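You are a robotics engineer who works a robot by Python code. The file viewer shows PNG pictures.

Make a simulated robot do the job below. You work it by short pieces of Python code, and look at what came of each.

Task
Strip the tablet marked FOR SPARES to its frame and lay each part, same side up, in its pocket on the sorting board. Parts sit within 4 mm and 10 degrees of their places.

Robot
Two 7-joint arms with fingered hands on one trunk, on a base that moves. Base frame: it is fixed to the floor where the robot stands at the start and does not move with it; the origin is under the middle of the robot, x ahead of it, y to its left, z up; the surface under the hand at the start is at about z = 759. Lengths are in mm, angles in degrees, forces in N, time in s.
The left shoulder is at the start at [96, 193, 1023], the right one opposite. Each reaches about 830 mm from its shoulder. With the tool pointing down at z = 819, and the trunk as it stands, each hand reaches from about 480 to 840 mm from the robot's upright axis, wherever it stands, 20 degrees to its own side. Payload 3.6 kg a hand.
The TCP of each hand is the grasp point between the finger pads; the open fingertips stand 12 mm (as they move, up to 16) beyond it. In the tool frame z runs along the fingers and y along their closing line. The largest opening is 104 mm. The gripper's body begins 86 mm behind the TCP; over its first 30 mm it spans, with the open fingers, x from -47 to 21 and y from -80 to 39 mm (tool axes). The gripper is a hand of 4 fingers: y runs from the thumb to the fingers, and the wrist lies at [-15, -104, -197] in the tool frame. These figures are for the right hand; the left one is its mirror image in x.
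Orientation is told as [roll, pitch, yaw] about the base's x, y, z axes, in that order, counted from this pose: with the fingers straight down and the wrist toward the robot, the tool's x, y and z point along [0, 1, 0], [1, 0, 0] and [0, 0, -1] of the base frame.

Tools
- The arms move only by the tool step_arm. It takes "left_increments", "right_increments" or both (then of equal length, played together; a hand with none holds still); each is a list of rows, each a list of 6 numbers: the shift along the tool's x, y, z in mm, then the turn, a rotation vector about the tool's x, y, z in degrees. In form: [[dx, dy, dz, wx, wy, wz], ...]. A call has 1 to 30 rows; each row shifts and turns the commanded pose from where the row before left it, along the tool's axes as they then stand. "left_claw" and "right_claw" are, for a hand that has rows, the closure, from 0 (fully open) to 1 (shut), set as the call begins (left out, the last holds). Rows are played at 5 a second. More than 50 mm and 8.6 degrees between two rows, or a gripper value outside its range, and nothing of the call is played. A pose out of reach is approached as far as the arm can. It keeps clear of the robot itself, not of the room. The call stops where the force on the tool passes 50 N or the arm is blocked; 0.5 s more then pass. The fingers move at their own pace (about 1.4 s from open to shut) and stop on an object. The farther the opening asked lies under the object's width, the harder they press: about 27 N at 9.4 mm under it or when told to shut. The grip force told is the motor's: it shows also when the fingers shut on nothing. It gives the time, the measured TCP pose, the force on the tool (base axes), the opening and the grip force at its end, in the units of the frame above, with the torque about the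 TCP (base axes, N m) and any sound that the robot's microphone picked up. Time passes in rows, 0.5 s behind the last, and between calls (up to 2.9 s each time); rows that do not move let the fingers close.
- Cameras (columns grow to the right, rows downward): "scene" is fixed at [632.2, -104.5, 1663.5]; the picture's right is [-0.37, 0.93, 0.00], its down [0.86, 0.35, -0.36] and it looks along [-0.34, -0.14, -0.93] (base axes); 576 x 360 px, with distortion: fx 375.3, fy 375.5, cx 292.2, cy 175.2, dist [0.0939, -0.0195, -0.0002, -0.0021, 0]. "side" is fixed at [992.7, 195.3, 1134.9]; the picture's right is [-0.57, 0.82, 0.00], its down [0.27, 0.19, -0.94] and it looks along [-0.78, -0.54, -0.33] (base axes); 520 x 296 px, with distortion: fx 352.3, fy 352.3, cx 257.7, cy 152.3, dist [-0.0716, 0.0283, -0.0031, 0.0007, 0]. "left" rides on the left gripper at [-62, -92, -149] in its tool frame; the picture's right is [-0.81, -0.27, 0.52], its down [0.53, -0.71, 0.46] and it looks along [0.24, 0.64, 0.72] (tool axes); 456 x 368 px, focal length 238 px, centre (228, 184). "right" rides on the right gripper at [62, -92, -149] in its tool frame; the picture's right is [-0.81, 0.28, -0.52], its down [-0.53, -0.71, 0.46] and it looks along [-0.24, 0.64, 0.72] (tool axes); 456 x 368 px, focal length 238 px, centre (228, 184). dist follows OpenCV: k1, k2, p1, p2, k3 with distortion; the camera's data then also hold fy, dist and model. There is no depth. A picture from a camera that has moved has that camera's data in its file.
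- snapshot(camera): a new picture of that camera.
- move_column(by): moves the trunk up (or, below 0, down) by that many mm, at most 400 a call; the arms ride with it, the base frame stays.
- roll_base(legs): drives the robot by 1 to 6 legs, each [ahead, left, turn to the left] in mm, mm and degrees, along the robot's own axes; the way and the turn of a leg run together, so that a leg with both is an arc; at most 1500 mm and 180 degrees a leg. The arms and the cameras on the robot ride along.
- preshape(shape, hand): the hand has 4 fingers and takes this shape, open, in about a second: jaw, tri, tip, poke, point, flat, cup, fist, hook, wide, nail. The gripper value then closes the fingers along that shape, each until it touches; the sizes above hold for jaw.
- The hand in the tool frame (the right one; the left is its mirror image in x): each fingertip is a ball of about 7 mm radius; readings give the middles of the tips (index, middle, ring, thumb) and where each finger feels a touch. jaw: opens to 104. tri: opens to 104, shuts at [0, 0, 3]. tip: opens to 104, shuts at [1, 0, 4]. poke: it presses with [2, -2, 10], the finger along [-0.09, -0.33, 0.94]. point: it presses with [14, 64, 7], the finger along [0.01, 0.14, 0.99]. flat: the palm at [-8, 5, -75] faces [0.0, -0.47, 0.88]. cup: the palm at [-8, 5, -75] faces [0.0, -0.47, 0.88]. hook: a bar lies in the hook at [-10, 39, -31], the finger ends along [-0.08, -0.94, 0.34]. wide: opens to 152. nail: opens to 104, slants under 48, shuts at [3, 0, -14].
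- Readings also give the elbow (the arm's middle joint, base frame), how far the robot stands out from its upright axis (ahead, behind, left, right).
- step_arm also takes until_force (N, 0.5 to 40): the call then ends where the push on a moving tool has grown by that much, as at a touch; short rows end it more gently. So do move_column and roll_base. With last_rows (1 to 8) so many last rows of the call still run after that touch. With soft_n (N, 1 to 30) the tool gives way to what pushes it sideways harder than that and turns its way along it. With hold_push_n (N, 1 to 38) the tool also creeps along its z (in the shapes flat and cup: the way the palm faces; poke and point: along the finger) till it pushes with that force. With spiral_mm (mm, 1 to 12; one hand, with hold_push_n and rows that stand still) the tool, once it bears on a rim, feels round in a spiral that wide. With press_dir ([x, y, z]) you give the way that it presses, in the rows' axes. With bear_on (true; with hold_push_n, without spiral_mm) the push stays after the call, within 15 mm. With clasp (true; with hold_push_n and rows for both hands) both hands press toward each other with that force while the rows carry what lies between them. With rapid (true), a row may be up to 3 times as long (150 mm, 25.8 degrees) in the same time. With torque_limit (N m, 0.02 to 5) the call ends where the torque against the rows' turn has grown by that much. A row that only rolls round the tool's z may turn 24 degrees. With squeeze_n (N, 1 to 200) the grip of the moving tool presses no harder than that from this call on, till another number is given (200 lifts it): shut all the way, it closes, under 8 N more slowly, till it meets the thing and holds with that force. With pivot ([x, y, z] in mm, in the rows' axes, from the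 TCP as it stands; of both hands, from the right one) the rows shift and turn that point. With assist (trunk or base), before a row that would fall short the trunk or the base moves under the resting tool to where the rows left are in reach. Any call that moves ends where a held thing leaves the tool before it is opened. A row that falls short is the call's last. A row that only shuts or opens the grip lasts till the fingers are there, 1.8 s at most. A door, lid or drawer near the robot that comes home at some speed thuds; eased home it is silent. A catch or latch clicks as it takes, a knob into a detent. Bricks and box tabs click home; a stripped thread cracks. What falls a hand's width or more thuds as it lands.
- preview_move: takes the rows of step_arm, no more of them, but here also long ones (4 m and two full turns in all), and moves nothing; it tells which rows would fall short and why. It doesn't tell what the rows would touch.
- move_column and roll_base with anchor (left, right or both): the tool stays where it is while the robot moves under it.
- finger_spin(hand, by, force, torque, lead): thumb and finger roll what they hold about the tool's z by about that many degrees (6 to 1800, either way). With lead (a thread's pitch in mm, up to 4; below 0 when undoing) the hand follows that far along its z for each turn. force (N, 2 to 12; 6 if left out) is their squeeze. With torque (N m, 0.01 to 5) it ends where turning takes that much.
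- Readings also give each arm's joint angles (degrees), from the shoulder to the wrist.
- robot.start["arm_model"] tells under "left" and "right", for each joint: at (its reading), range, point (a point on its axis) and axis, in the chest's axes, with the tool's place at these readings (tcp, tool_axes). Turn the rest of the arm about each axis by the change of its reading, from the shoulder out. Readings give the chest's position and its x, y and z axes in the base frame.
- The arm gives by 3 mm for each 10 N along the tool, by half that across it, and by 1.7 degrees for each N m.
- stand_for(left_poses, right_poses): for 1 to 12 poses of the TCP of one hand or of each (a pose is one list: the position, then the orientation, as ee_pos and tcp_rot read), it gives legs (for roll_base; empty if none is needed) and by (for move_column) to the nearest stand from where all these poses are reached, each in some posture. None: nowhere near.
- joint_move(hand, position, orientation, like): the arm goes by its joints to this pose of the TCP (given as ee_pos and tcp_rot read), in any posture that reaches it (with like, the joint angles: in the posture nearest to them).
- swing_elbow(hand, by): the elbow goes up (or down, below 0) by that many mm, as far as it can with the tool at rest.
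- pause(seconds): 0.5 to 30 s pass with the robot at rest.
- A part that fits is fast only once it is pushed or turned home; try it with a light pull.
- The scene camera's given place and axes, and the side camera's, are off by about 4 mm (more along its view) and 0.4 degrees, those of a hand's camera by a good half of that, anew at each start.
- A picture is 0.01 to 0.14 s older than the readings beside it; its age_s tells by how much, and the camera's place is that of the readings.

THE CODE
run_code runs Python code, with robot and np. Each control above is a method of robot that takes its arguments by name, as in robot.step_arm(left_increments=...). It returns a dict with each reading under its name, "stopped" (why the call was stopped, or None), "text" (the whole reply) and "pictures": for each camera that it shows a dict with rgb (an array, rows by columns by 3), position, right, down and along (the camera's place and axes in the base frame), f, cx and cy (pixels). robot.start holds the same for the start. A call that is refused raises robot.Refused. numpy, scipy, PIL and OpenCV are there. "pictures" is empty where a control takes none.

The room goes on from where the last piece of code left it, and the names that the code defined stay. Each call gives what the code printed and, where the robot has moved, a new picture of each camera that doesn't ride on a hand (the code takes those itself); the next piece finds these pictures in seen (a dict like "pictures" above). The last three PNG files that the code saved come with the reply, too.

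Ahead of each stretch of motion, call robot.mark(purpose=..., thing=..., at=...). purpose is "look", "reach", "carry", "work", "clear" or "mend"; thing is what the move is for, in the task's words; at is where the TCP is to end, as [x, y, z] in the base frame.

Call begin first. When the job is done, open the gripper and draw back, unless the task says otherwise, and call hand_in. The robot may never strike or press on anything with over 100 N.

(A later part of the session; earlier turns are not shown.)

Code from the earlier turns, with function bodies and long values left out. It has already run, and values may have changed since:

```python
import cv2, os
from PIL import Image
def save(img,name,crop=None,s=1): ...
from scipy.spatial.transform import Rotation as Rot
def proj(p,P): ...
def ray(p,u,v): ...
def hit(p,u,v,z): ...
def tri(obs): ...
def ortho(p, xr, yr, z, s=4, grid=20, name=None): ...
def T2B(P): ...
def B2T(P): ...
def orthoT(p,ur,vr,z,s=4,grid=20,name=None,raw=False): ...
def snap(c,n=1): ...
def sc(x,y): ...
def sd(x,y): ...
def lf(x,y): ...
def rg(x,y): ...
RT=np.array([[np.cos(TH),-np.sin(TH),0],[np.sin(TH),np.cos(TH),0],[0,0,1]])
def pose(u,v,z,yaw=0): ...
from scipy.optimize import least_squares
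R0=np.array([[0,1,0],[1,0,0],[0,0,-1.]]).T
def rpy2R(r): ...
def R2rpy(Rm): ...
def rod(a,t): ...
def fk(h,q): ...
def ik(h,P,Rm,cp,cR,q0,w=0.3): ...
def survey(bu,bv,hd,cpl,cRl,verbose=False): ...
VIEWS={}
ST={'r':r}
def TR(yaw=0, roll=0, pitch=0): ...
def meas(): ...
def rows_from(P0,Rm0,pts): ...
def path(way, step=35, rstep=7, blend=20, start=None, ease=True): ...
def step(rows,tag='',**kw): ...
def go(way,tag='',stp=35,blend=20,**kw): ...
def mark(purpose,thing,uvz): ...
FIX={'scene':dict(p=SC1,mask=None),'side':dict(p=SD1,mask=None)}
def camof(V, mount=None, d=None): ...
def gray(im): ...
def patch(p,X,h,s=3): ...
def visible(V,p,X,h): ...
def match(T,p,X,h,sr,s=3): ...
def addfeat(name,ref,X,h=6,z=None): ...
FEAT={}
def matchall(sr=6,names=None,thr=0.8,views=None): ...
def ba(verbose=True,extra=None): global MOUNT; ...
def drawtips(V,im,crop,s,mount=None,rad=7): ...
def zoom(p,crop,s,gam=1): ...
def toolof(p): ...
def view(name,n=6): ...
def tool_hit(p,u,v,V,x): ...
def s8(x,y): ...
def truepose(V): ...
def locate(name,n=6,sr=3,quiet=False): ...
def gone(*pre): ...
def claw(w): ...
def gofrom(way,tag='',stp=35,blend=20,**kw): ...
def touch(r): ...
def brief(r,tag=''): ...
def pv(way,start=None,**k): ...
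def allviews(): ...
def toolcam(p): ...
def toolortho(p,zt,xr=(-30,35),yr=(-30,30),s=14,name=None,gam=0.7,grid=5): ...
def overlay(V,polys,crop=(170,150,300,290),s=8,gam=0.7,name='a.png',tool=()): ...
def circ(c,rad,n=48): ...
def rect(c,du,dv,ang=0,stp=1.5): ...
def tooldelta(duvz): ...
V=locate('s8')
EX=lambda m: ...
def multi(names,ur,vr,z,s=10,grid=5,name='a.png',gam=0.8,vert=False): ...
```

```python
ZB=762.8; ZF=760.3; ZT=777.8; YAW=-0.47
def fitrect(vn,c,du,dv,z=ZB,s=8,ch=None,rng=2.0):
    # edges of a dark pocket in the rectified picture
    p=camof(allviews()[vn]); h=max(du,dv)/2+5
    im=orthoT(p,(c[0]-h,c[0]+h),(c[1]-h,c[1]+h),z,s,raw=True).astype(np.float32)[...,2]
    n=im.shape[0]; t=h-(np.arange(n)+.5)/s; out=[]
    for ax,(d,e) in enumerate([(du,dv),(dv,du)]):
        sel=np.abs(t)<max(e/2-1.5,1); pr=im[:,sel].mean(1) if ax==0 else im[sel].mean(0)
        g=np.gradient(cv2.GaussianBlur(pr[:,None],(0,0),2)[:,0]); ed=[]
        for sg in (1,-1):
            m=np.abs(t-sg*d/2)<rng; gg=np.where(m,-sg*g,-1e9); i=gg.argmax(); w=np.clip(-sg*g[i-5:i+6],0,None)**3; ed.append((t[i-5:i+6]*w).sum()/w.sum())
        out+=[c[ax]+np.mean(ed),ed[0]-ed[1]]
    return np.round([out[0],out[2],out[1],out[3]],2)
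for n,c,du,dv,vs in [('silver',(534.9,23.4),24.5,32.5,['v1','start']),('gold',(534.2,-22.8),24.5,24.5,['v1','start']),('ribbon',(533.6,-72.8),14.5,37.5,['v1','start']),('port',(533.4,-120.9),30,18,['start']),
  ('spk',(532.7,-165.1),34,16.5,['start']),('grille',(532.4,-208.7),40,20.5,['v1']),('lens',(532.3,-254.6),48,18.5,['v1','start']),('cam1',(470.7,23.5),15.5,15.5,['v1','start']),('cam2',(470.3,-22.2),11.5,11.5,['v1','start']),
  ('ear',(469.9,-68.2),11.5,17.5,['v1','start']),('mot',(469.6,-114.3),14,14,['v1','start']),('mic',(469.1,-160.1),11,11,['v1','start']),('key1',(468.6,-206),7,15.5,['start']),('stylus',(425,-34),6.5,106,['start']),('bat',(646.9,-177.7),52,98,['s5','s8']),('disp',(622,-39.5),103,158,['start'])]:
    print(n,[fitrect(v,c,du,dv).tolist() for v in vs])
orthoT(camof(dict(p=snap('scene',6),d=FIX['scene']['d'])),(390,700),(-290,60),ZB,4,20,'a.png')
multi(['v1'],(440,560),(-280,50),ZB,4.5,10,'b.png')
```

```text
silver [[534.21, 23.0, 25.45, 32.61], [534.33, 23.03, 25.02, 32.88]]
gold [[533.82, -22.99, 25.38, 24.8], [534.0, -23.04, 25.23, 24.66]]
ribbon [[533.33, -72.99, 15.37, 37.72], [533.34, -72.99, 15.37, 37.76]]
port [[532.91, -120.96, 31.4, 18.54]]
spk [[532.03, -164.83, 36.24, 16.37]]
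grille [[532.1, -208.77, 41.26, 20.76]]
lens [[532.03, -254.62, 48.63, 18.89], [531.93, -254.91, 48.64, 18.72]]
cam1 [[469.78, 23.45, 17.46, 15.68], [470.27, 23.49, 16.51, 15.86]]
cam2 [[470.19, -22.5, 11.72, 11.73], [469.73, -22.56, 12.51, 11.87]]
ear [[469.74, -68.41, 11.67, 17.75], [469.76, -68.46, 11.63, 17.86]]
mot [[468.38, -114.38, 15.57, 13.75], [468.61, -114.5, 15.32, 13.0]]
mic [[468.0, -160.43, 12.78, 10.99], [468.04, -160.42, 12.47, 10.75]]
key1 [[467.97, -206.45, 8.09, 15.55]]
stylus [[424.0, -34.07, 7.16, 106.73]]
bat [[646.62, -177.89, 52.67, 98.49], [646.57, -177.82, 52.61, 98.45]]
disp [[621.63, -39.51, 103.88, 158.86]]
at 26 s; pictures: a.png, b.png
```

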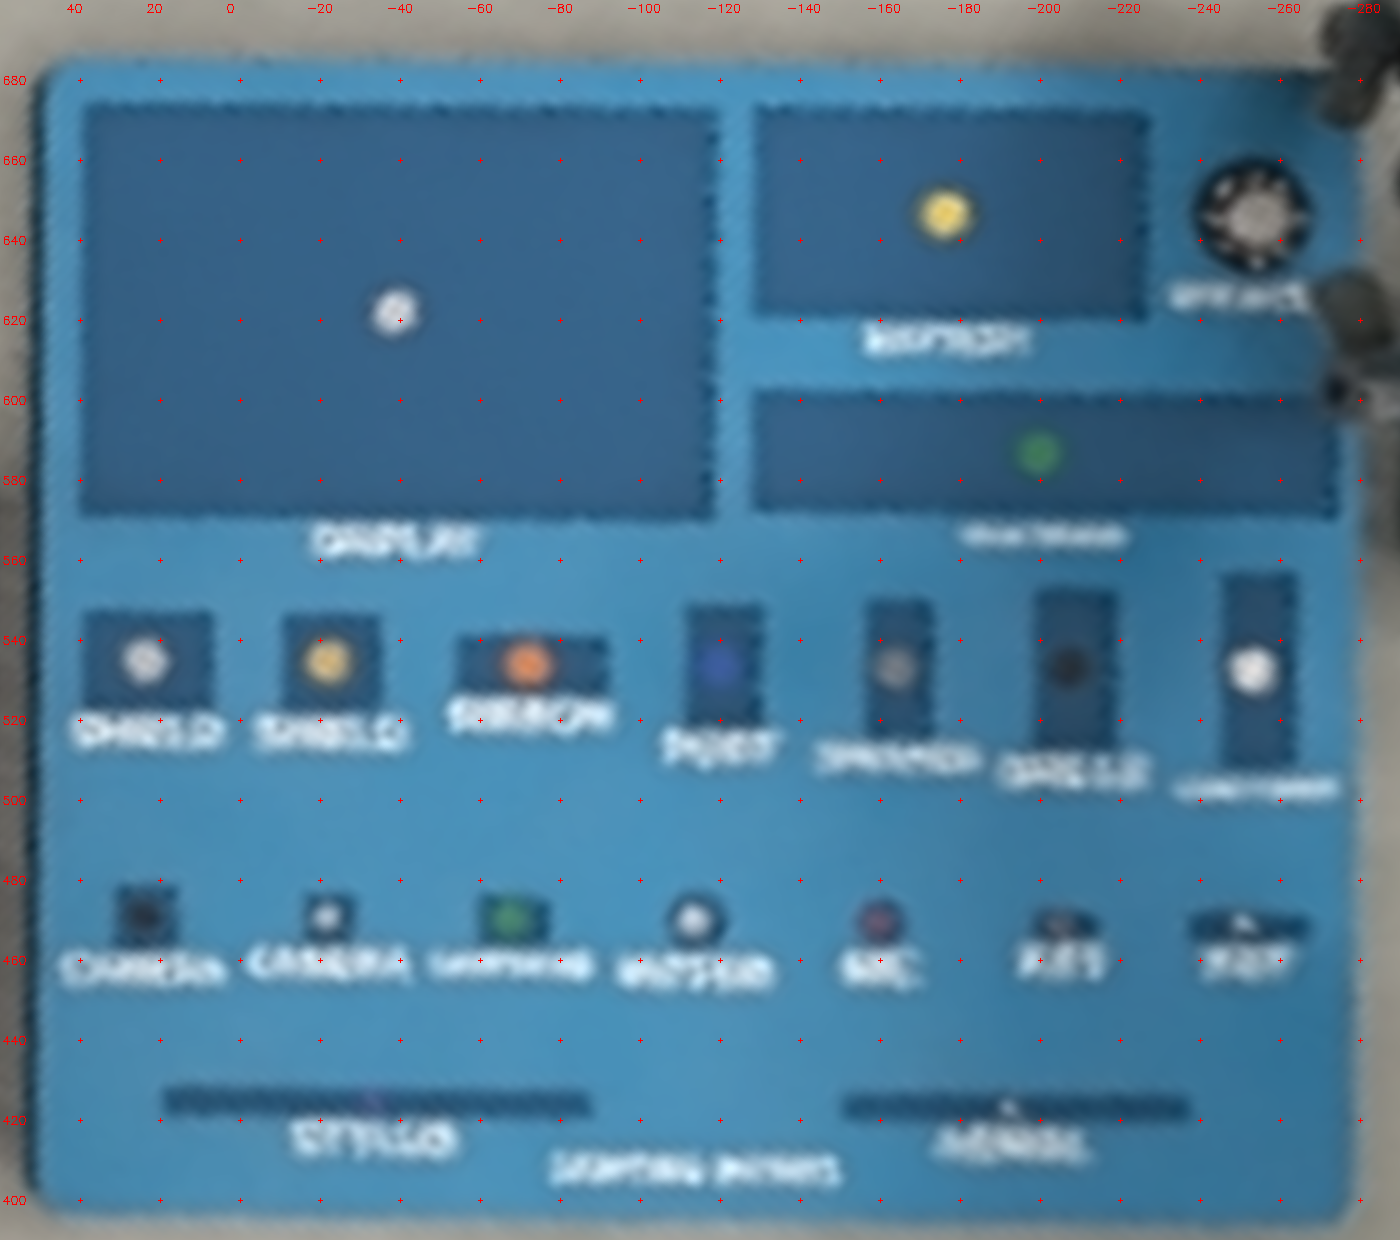

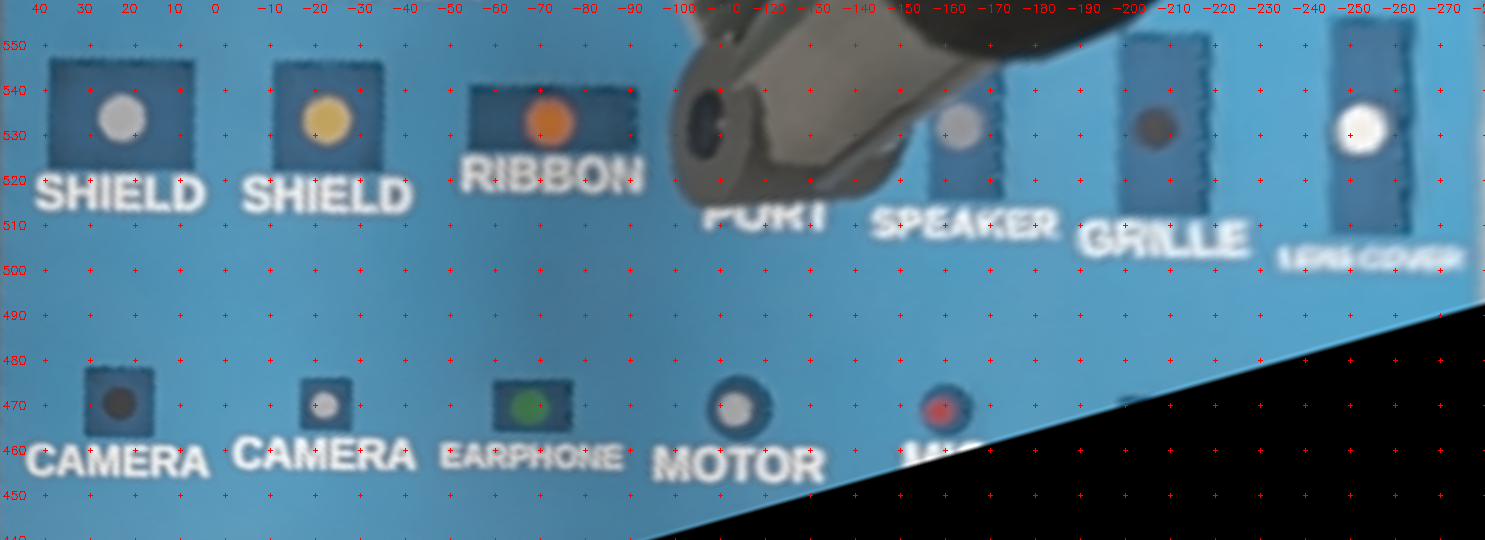

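```python
PK=dict(silver=(534.7,23.0,24.6,32.6),gold=(534.2,-23.0,24.6,24.6),ribbon=(533.7,-73.0,14.6,37.6),port=(533.3,-121.0,30.6,18.5),spk=(532.9,-164.9,34.6,16.5),grille=(532.5,-208.8,40.6,20.6),lens=(532.1,-254.7,48.6,18.6),
 cam1=(470.7,23.5,15.6,15.6),cam2=(470.25,-22.5,11.6,11.6),ear=(469.8,-68.4,11.6,17.6),mot=(469.4,-114.4,14.4,14.4),mic=(469.0,-160.4,11,11),key1=(468.6,-206.4,6.6,15.6),key2=(468.1,-252.4,6.6,29.6),
 stylus=(424.3,-34.1,6.6,106.6),aerial=(422.8,-194,6.6,86.6),bat=(646.7,-177.85,52.6,98.5),disp=(621.9,-39.5,103,158.7),mb=(586.7,-201.2,30.6,146.6))
PINCH=np.array([2.5,-0.4,-7.1])   # middle between the nail edges, tool frame
def tcp_for(X,yaw=0,off=None):
    off=PINCH if off is None else np.asarray(off,float)
    return np.asarray(X,float)-B2T(TR(YAW+yaw)@off)
def pocket(n,z=ZB): u,v,du,dv=PK[n]; return circ((u,v,z),du/2) if n in('mot','mic') else rect((u,v,z),du,dv,YAW)
def nails(V):
    t=V['tips']; return [np.array([[t[0][0]+a,t[0][1]-5,t[0][2]+7.3] for a in np.arange(-3,3.1,1)]),np.array([[t[3][0]+a,t[3][1]+5,t[3][2]+7.3] for a in np.arange(-3,3.1,1)])]
def locate(name,n=6,sr=3.5,quiet=False):
    view(name,n); V=VIEWS[name]; V['d']=np.zeros(6)
    for it in range(2):
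        matchall(sr if it==0 else 1.5,views=[name],thr=0.85)
        fn=[k for k in FEAT if name in FEAT[k]['obs'] and len(FEAT[k]['obs'])>=3]
        if len(fn)<2: print('few features',len(fn)); break
        Xb=T2B(np.array([FEAT[k]['X'] for k in fn])); ob=np.array([FEAT[k]['obs'][name] for k in fn])
        def f(d):
            e=(proj(camof(V,None,d),Xb)-ob).ravel()/0.15
            return np.r_[d/[.7,.7,.7,.07,.07,.07],np.sign(e)*np.sqrt(2*np.log1p(e*e/2)*2)]
        V['d']=least_squares(f,V['d']).x
    P,Rm=truepose(V); ST['true']=(P,Rm); ST['V']=V
    e=np.linalg.norm(proj(camof(V),Xb)-ob,axis=1) if len(fn)>=2 else np.zeros(1)
    for k,ee in zip(fn,e):
        if ee>0.6: FEAT[k]['obs'].pop(name)
    rp=Rot.from_matrix(RT.T@Rm@R0.T).as_euler('xyz',degrees=True)
    if not quiet: print('locate',name,'n',len(fn),'med',np.round(np.median(e),2),'true',np.round(B2T(P),2),np.round(rp,2),'cam-read',np.round(B2T(V['pos']),1),'read',np.round(B2T(V['pos_r']),1))
    return V
def travel(end,yaw,zs,tag,purpose,thing,step_=42,zs0=None,lead=None,**kw):
    # rise, cross at height zs, sink to the end pose
    P0,Rm0=ST['true']; a=B2T(P0); e=np.asarray(end,float); d=e[:2]-a[:2]; Ld=np.linalg.norm(d); k=min(18,Ld/4)/max(Ld,1e-6)
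    R1=TR(YAW+yaw); z0=zs if zs0 is None else zs0
    way=[((*(a[:2]+d*k*0.3),max(z0,a[2])),Rm0),((*(e[:2]-d*k),max(zs,e[2])),R1),(e,R1)]
    rows=(lead or [])
    st=(P0.copy(),Rm0.copy())
    for w in rows: st=(st[0]+st[1]@np.array(w[:3],float),st[1])
    a=B2T(st[0]); way[0]=((*way[0][0][:2],max(z0,a[2])),Rm0)
    rows=rows+path(way,step=step_,start=st,blend=15)
    t=robot.preview_move(right_increments=rows)['text'].split('\nright fingertips')[0]
    if 'every row is in reach' not in t: print('PREVIEW',t); ST['rows']=rows; raise RuntimeError('not in reach')
    mark(purpose,thing,e); return step(rows,tag,**kw)
ST['true']=truepose(VIEWS['s8'])
r=travel(tcp_for((542,105.8,789)),0,808,'to ribbon','reach','ribbon',right_claw=claw(16))
V=locate('r1')
overlay(V,[rect((542,105.8,783.3),12,35.3,YAW)],tool=nails(V))
orthoT(camof(V),(515,575),(80,140),783.3,16,5,'b.png')
```

```text
to ribbon t 28.5 uvz [545.4 104.2 781.9] rpy [-0.1  0.4 -0.5] F [-0.1 -0.6 -0.2] w 16.0 grip 0.1 tips [3.3, 14.8, -13.9] [1.9, -15.8, -14.8] touch None 
locate r1 n 13 med 0.08 true [543.68 103.23 781.97] [-0.05  0.42 -0.52] cam-read [543.3 103.  781.8] read [545.4 104.2 781.9]
at 29 s; pictures: scene, side, a.png, b.png
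```

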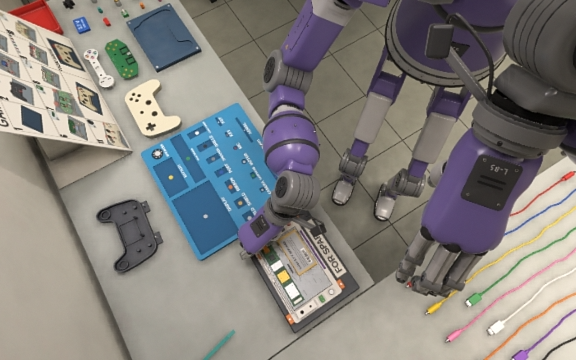

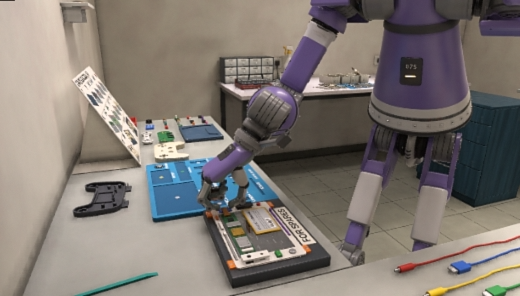

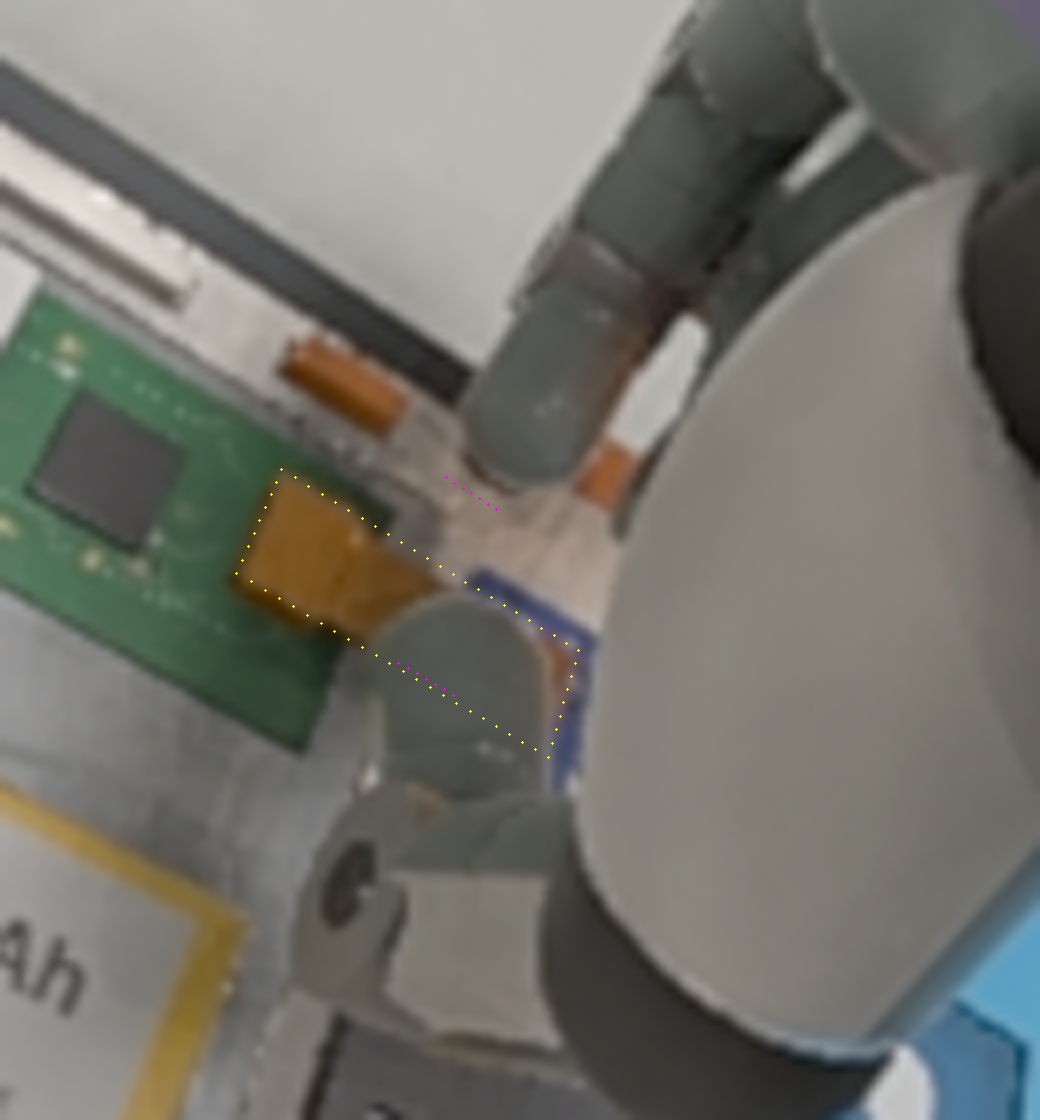

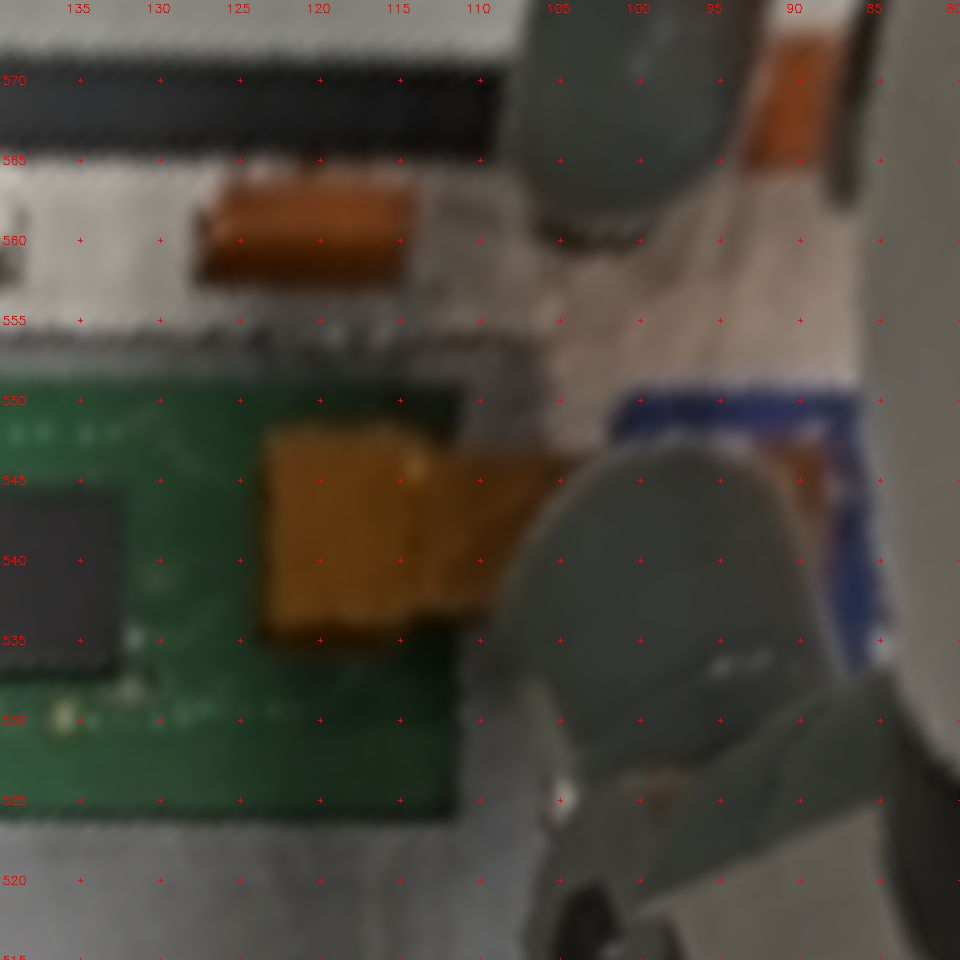

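```python
def down_to(X,yaw=0,off=None,tag='down',stp=5,purpose=None,thing=None,**kw):
    e=tcp_for(X,yaw,off); P0,Rm0=ST['true']; a=B2T(P0); R1=TR(YAW+yaw)
    n=max(2,int(np.ceil(abs(a[2]-e[2])/stp))); pts=[]
    for k in range(1,n+1):
        f=min(1,k/max(1,n//2)); pts.append((T2B([*(a[:2]+(e[:2]-a[:2])*f),a[2]+(e[2]-a[2])*k/n]),Rm0@Rot.from_rotvec(Rot.from_matrix(Rm0.T@R1).as_rotvec()*f).as_matrix()))
    if purpose: mark(purpose,thing,e)
    return step(rows_from(P0,Rm0,pts),tag,**kw)
r=down_to((541.8,105.6,781.0),purpose='reach',thing='ribbon',until_force=3)
V=locate('r2'); VIEWS['r2']['skip']=True
mark('work','ribbon',B2T(ST['true'][0]))
r=step([[0]*6],'shut',right_claw=1,squeeze_n=5)
V=locate('r3'); V['skip']=True
overlay(V,[rect((541.8,105.6,783.3),12,35.3,YAW)],tool=nails(V))
```

```text
down t 29.3 uvz [544.6 104.1 774.2] rpy [ 0.2 -0.2 -0.5] F [0.8 0.1 0.5] w 16.0 grip 0.0 tips [3.3, 14.8, -13.9] [1.9, -15.8, -14.8] touch None 
locate r2 n 11 med 0.1 true [542.94 103.28 774.26] [ 0.17 -0.25 -0.5 ] cam-read [543.5 103.2 774. ] read [544.6 104.1 774.2]
shut t 31.0 uvz [544.7 102.  775.2] rpy [ 0.2 -0.2 -0.5] F [2.2 0.4 0.5] w 4.9 grip 4.8 tips [4.3, 8.1, -13.9] [2.9, -13.3, -15.0] touch [[-0.2, 2.6, -7.6], None, None, [-1.6, -7.1, -8.6]] 
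    {'left_mean force': [0.14, 0.09, -0.14], 'right_mean force': [0.87, -0.26, 0.41]}
locate r3 n 11 med 0.1 true [543.35 102.46 774.1 ] [ 0.17 -0.19 -0.5 ] cam-read [543.1 103.4 773.9] read [544.7 102.  775.2]
at 31 s; pictures: scene, side, a.png
```

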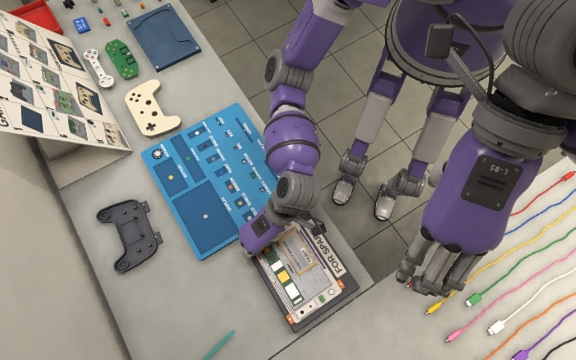

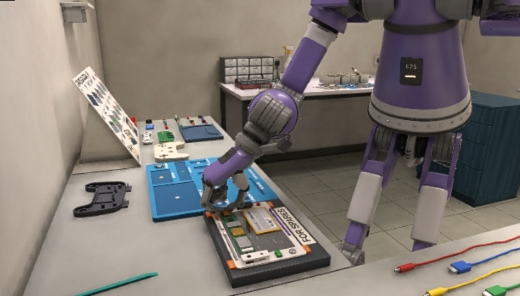

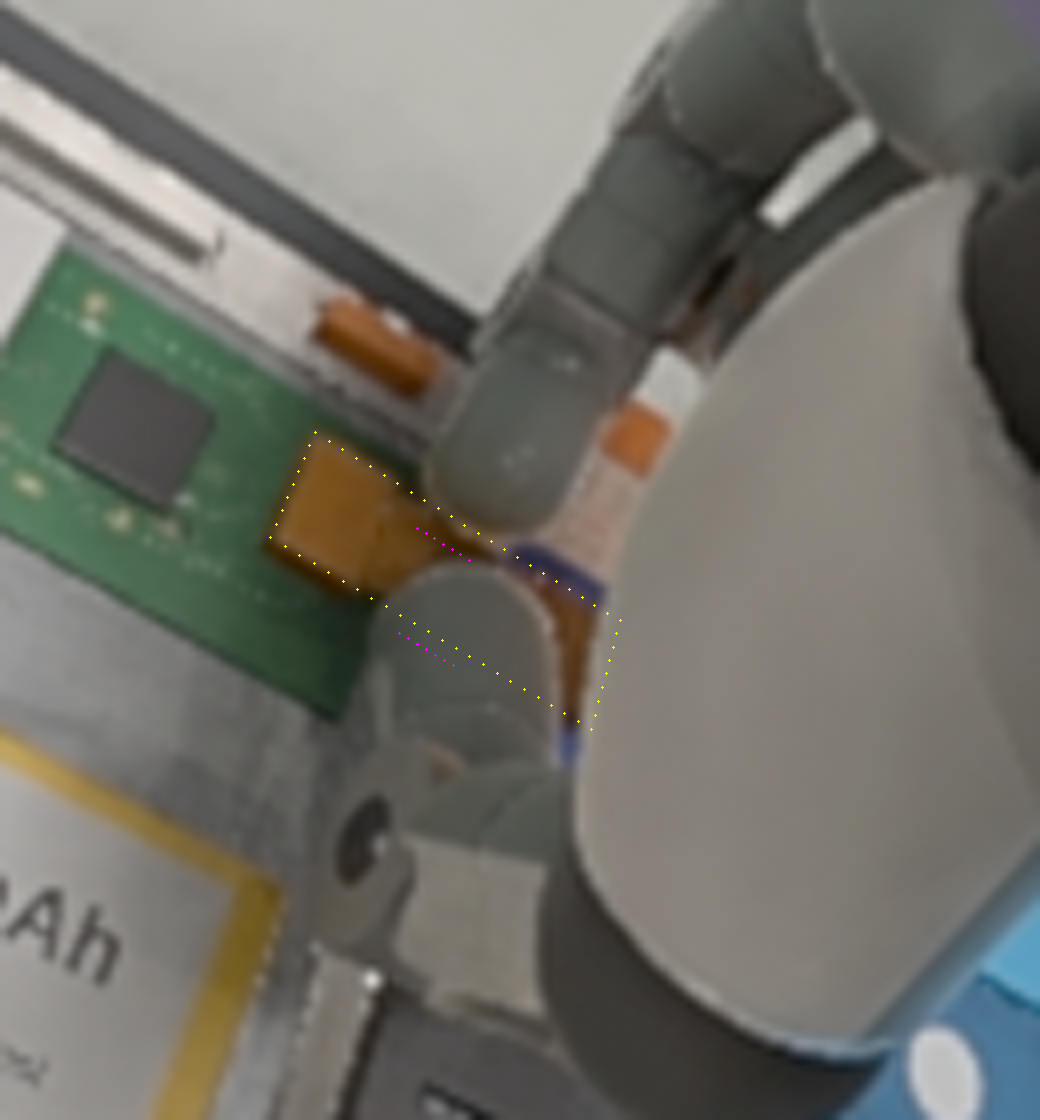

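```python
def part_in_tool(X,V=None):
    P,Rm=truepose(V or ST['V']); return Rm.T@(T2B(X)-P)
def trect(c,du,dv,yaw=0,ang=0):
    # outline in the tool frame, for a part held at the given hand yaw
    q=rect((0,0,0),du,dv,ang-yaw); return np.c_[q[:,1],q[:,0],q[:,2]]+c
LIFT=[[0,0,-3,0,0,0],[0,0,-7,0,0,0],[0,0,-9,0,0,0]]
OFF=part_in_tool((541.8,105.6,779.5)); print('bottom centre in tool',OFF)
gone('rib')
u,v=PK['ribbon'][:2]
r=travel(tcp_for((u,v,ZB+5),0,OFF),0,802,'carry','carry','ribbon',lead=LIFT)
V=locate('r4')
overlay(V,[pocket('ribbon')],tool=[trect(OFF+[0,0,-3.8],12,35.3)])
toolortho(V['p'],OFF[2]-3.8,name='b.png')
```

```text
bottom centre in tool [ 3.13975384 -1.55816091 -5.39223041]
carry t 32.2 uvz [542.6 102.3 783.4] rpy [ 0.1 -0.2 -0.5] F [0.8 0.3 0.1] w 0.0 grip 3.0 tips [4.3, 5.1, -13.1] [2.9, -7.5, -15.3] touch None STOP stopped in row 4 (right hand): the held thing left the tool; the commanded pose is now the measured one
locate r4 n 14 med 0.12 true [543.03 102.56 783.76] [ 0.15 -0.19 -0.51] cam-read [542.9 102.6 784.3] read [542.6 102.3 783.4]
at 32 s; pictures: scene, side, a.png, b.png
```

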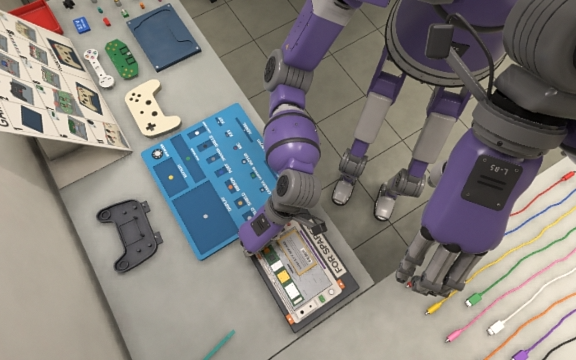

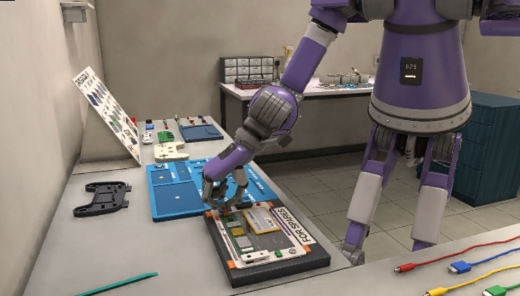

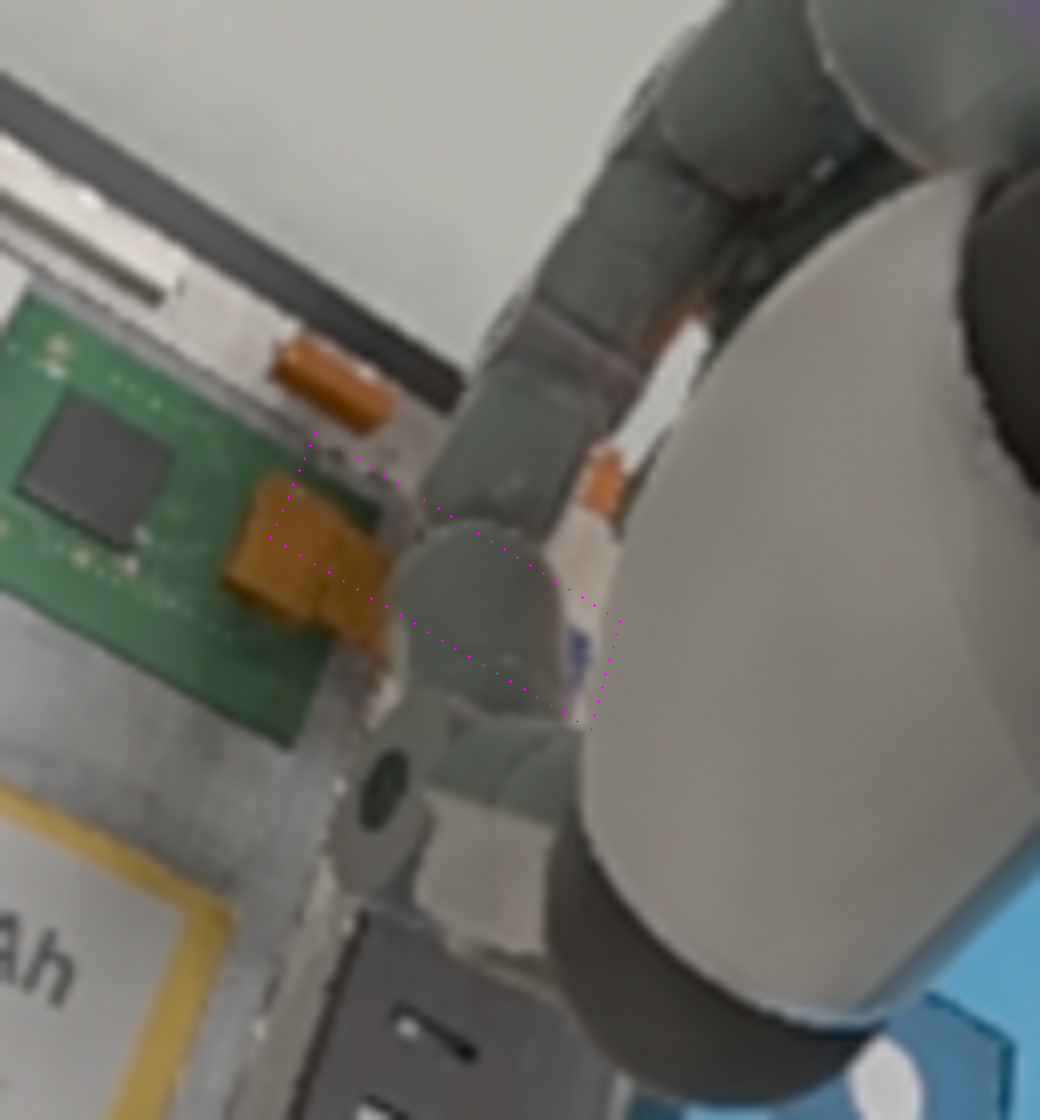

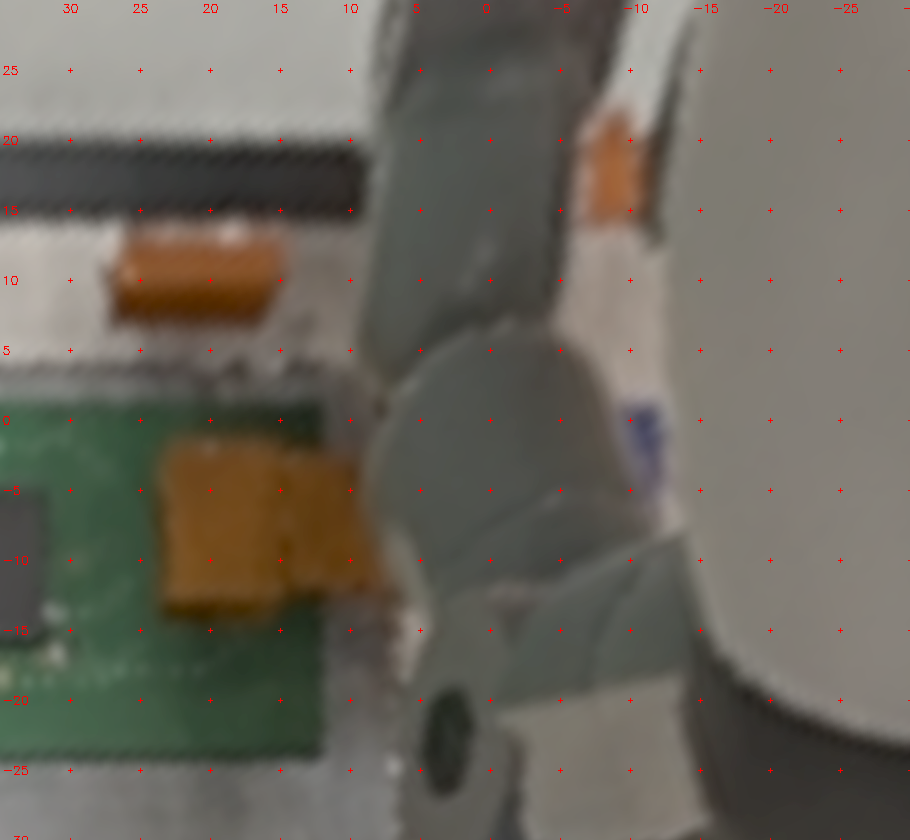

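```python
mark('mend','ribbon',tcp_for((541.8,105.6,779.5)))
P0,Rm0=ST['true']; e=tcp_for((541.8,105.6,779.5),0,[3,-0.6,-7.1]); a=B2T(P0)
pts=[(T2B([e[0],e[1],z]),TR(YAW)) for z in [a[2]-1,a[2]-3,a[2]-5.5,a[2]-8,774,772.8,771.6,770.4,769.2]]
r=step(rows_from(P0,Rm0,pts),'down',right_claw=claw(15),until_force=2.5)
V=locate('r5'); V['skip']=True
overlay(V,[rect((541.8,105.6,783.3),12,35.3,YAW)],tool=nails(V))
```

```text
down t 34.3 uvz [542.  104.1 774.3] rpy [ 0.2 -0.2 -0.5] F [0.7 0.5 1.2] w 14.1 grip 0.0 tips [3.4, 14.0, -13.5] [2.7, -14.7, -14.6] touch [None, None, None, [-3.0, -25.2, -11.3]] STOP stopped in row 8 (right hand): the force on the tool changed by as much as was asked; the commanded pose now l
locate r5 n 10 med 0.12 true [542.48 102.88 773.93] [ 0.19 -0.14 -0.5 ] cam-read [542.4 103.4 774.5] read [542.  104.1 774.3]
at 34 s; pictures: scene, side, a.png
```

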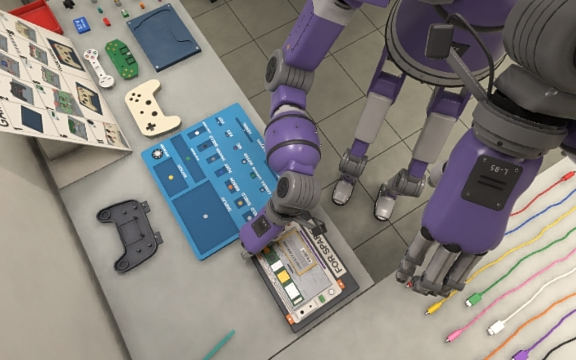

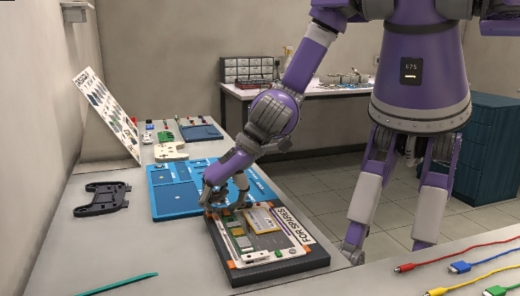

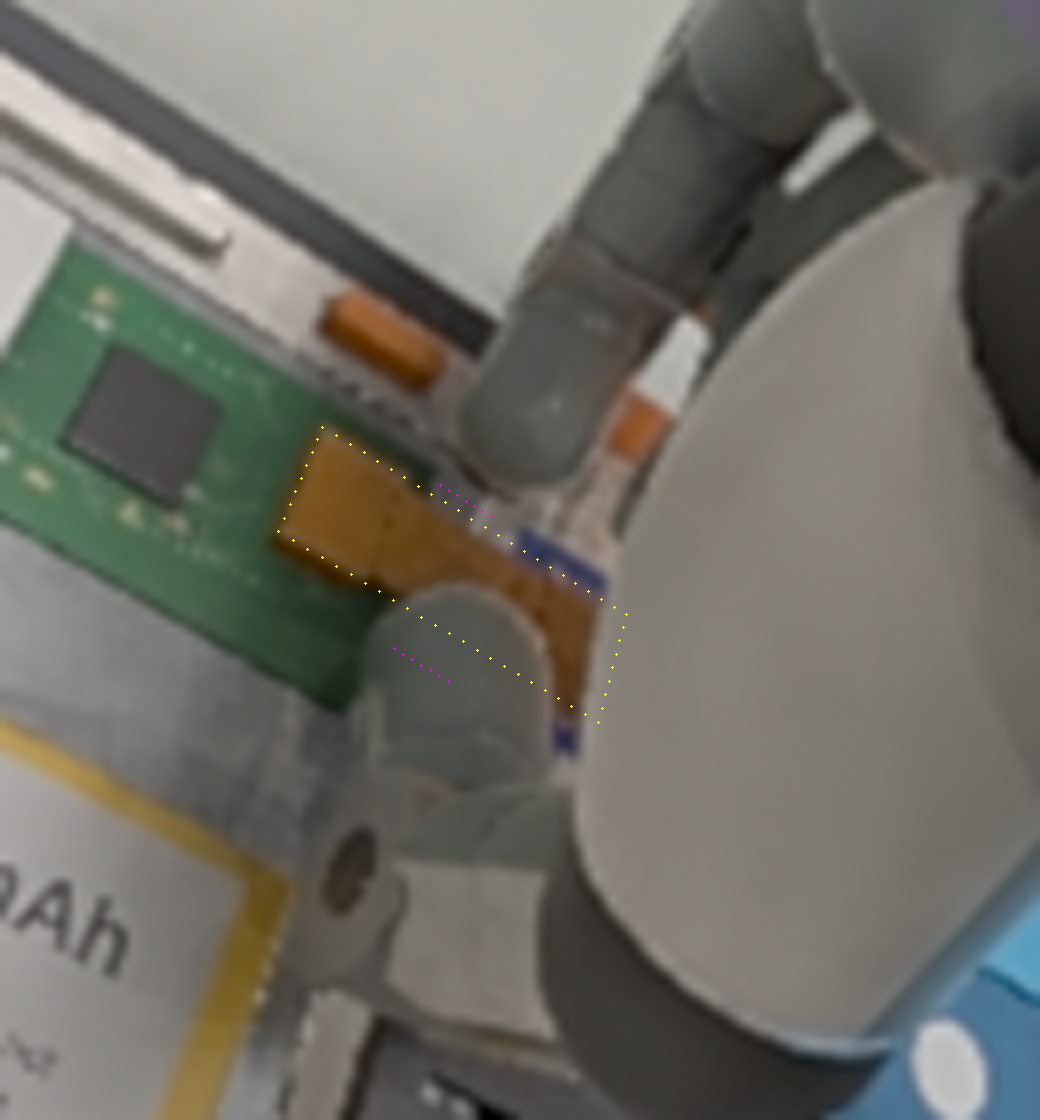

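```python
r=step([[2.7,0,-0.6,0,0,0]]+[[0,0,1,0,0,0]]*6,'down',until_force=2.5)
V=locate('r6'); V['skip']=True
overlay(V,[rect((541.8,105.6,783.3),12,35.3,YAW)],tool=nails(V))
```

```text
down t 36.1 uvz [543.7 105.5 772.7] rpy [ 0.2 -0.2 -0.5] F [0.  0.  1.4] w 14.2 grip 0.0 tips [3.4, 14.0, -13.5] [2.7, -14.7, -14.6] touch [[6.9, 10.3, -7.0], None, None, None] STOP stopped in row 7 (right hand): the force on the tool changed by as much as was asked; the commanded pose now l
locate r6 n 10 med 0.09 true [542.04 105.41 772.14] [ 0.2  -0.24 -0.5 ] cam-read [541.7 104.5 772. ] read [543.7 105.5 772.7]
at 36 s; pictures: scene, side, a.png
```

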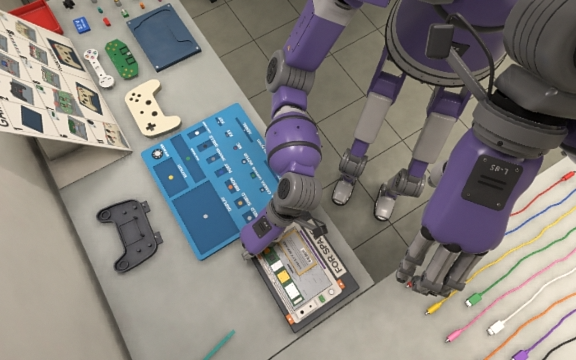

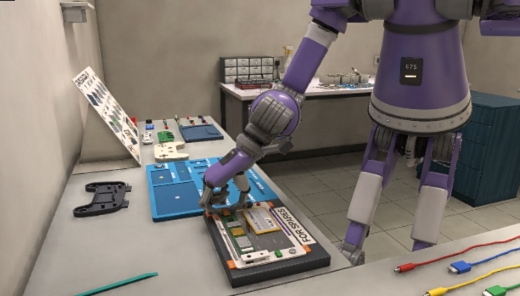

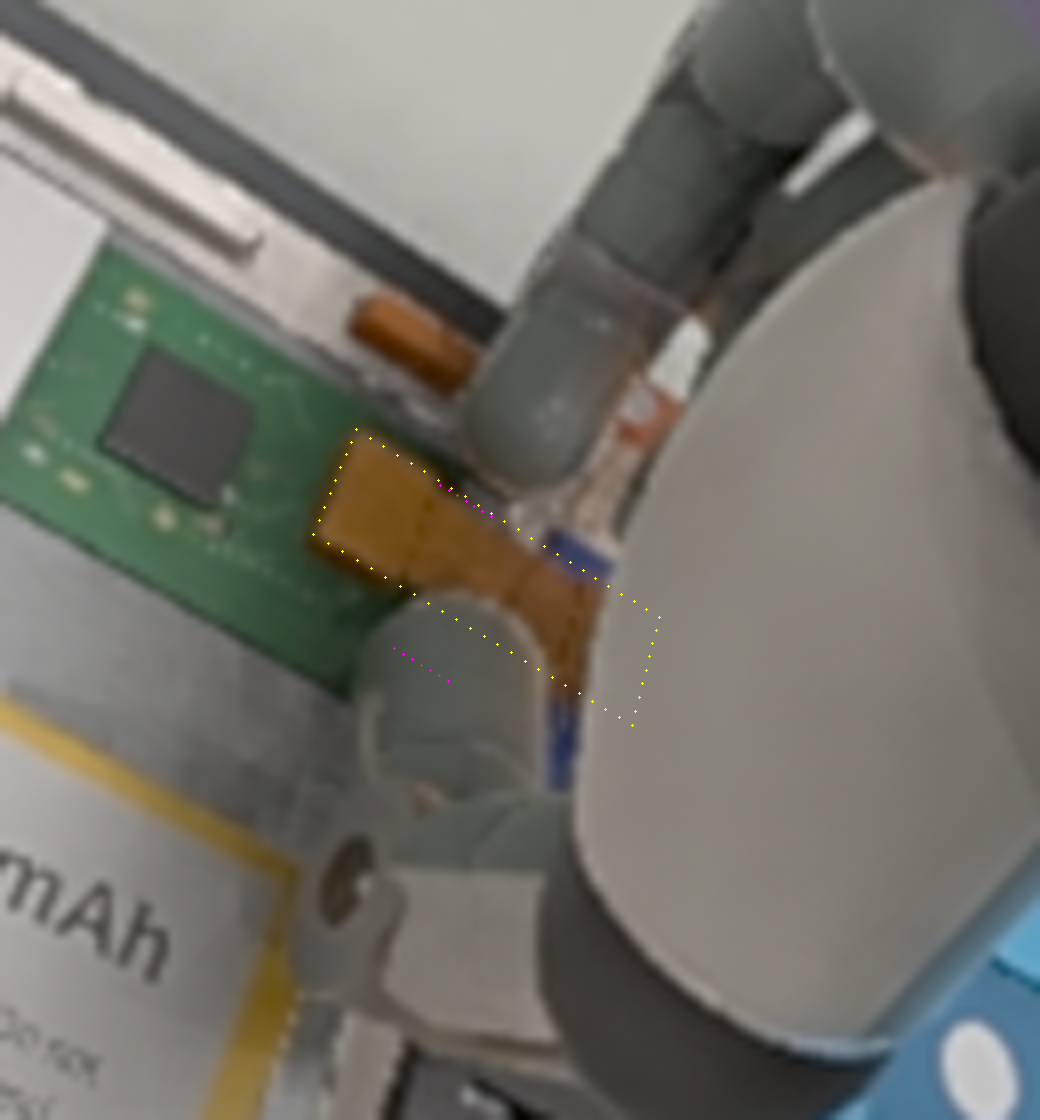

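```python
mark('work','ribbon',B2T(ST['true'][0]))
r=step([[0]*6],'shut',right_claw=1,squeeze_n=12)
V=locate('r7'); V['skip']=True
OFF=part_in_tool((541.8,105.6,779.5)); print('bottom centre in tool',OFF)
overlay(V,[rect((541.8,105.6,783.3),12,35.3,YAW)],tool=nails(V),name='b.png')
if r['right_width']>2 and touch(r) and touch(r)[0] and touch(r)[3]:
    mark('carry','ribbon',B2T(ST['true'][0])+[0,0,20])
    r=step([[0,0,-2,0,0,0],[0,0,-3,0,0,0],[0,0,-6,0,0,0],[0,0,-9,0,0,0]],'lift')
    V=locate('r8')
    overlay(V,[],tool=[trect(OFF+[0,0,-3.8],12,35.3)])
```

```text
shut t 36.8 uvz [543.1 105.3 772.9] rpy [ 0.2 -0.3 -0.5] F [2.2 0.5 1.6] w 7.1 grip 4.9 tips [3.6, 7.9, -13.0] [2.9, -13.6, -14.9] touch [[3.9, 5.9, -8.7], None, None, None] 
    {'left_mean force': [-0.02, 0.17, -0.44], 'right_mean force': [0.05, -0.15, 2.27]}
locate r7 n 10 med 0.1 true [543.1  105.04 772.19] [ 0.17 -0.27 -0.56] cam-read [543.2 104.8 771.4] read [543.1 105.3 772.9]
bottom centre in tool [ 0.57078709 -1.2668666  -7.31681369]
at 37 s; pictures: scene, side, b.png
```

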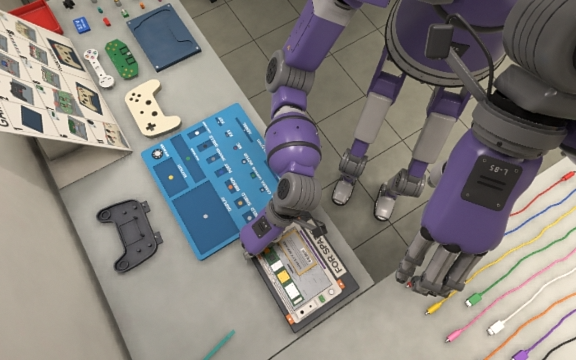

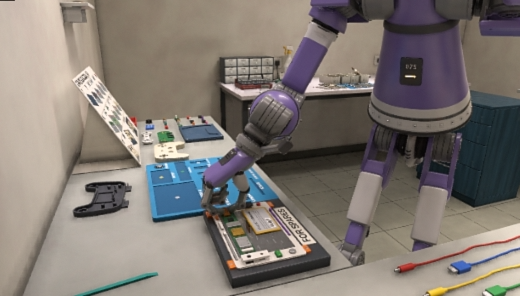

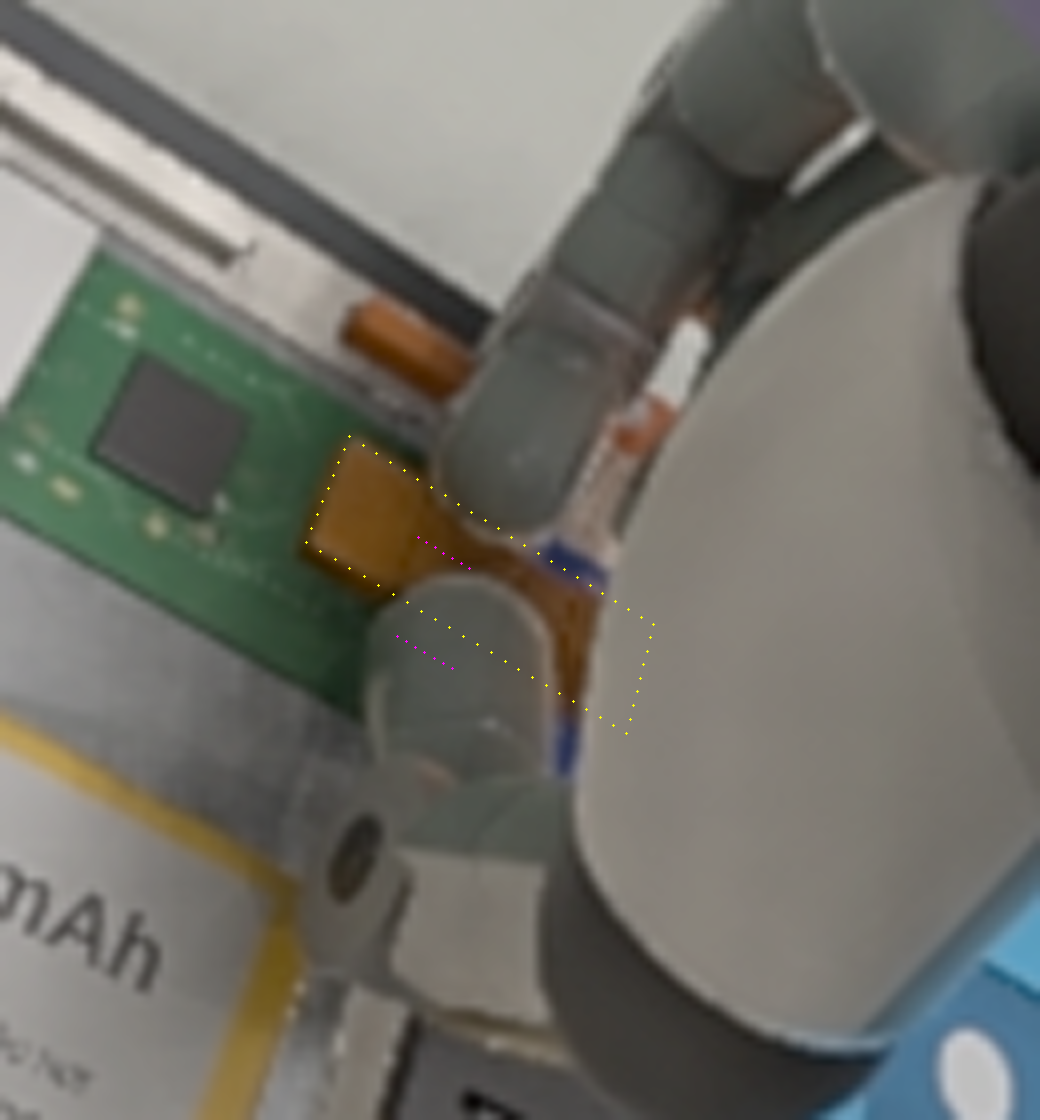

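```python
mark('carry','ribbon',B2T(ST['true'][0])+[0,0,20])
r=step([[0]*6,[0,0,-2,0,0,0],[0,0,-3,0,0,0],[0,0,-6,0,0,0],[0,0,-9,0,0,0]],'lift')
V=locate('r8')
overlay(V,[],tool=[trect(OFF+[0,0,-3.8],12,35.3)])
toolortho(V['p'],OFF[2]-3.8,name='b.png')
```

```text
lift t 38.2 uvz [541.9 105.5 790.7] rpy [ 0.1 -0.1 -0.5] F [-0.3 -0.1 -0.5] w 4.6 grip 5.2 tips [4.7, 7.1, -14.3] [2.2, -11.2, -14.8] touch [[2.6, 3.3, -9.2], None, None, [5.2, -6.5, -9.1]] 
    {'heard': 'pop'}
locate r8 n 15 med 0.09 true [541.66 104.63 791.2 ] [ 0.06  0.01 -0.5 ] cam-read [540.6 103.6 791.1] read [541.9 105.5 790.7]
at 38 s; pictures: scene, side, a.png, b.png
```

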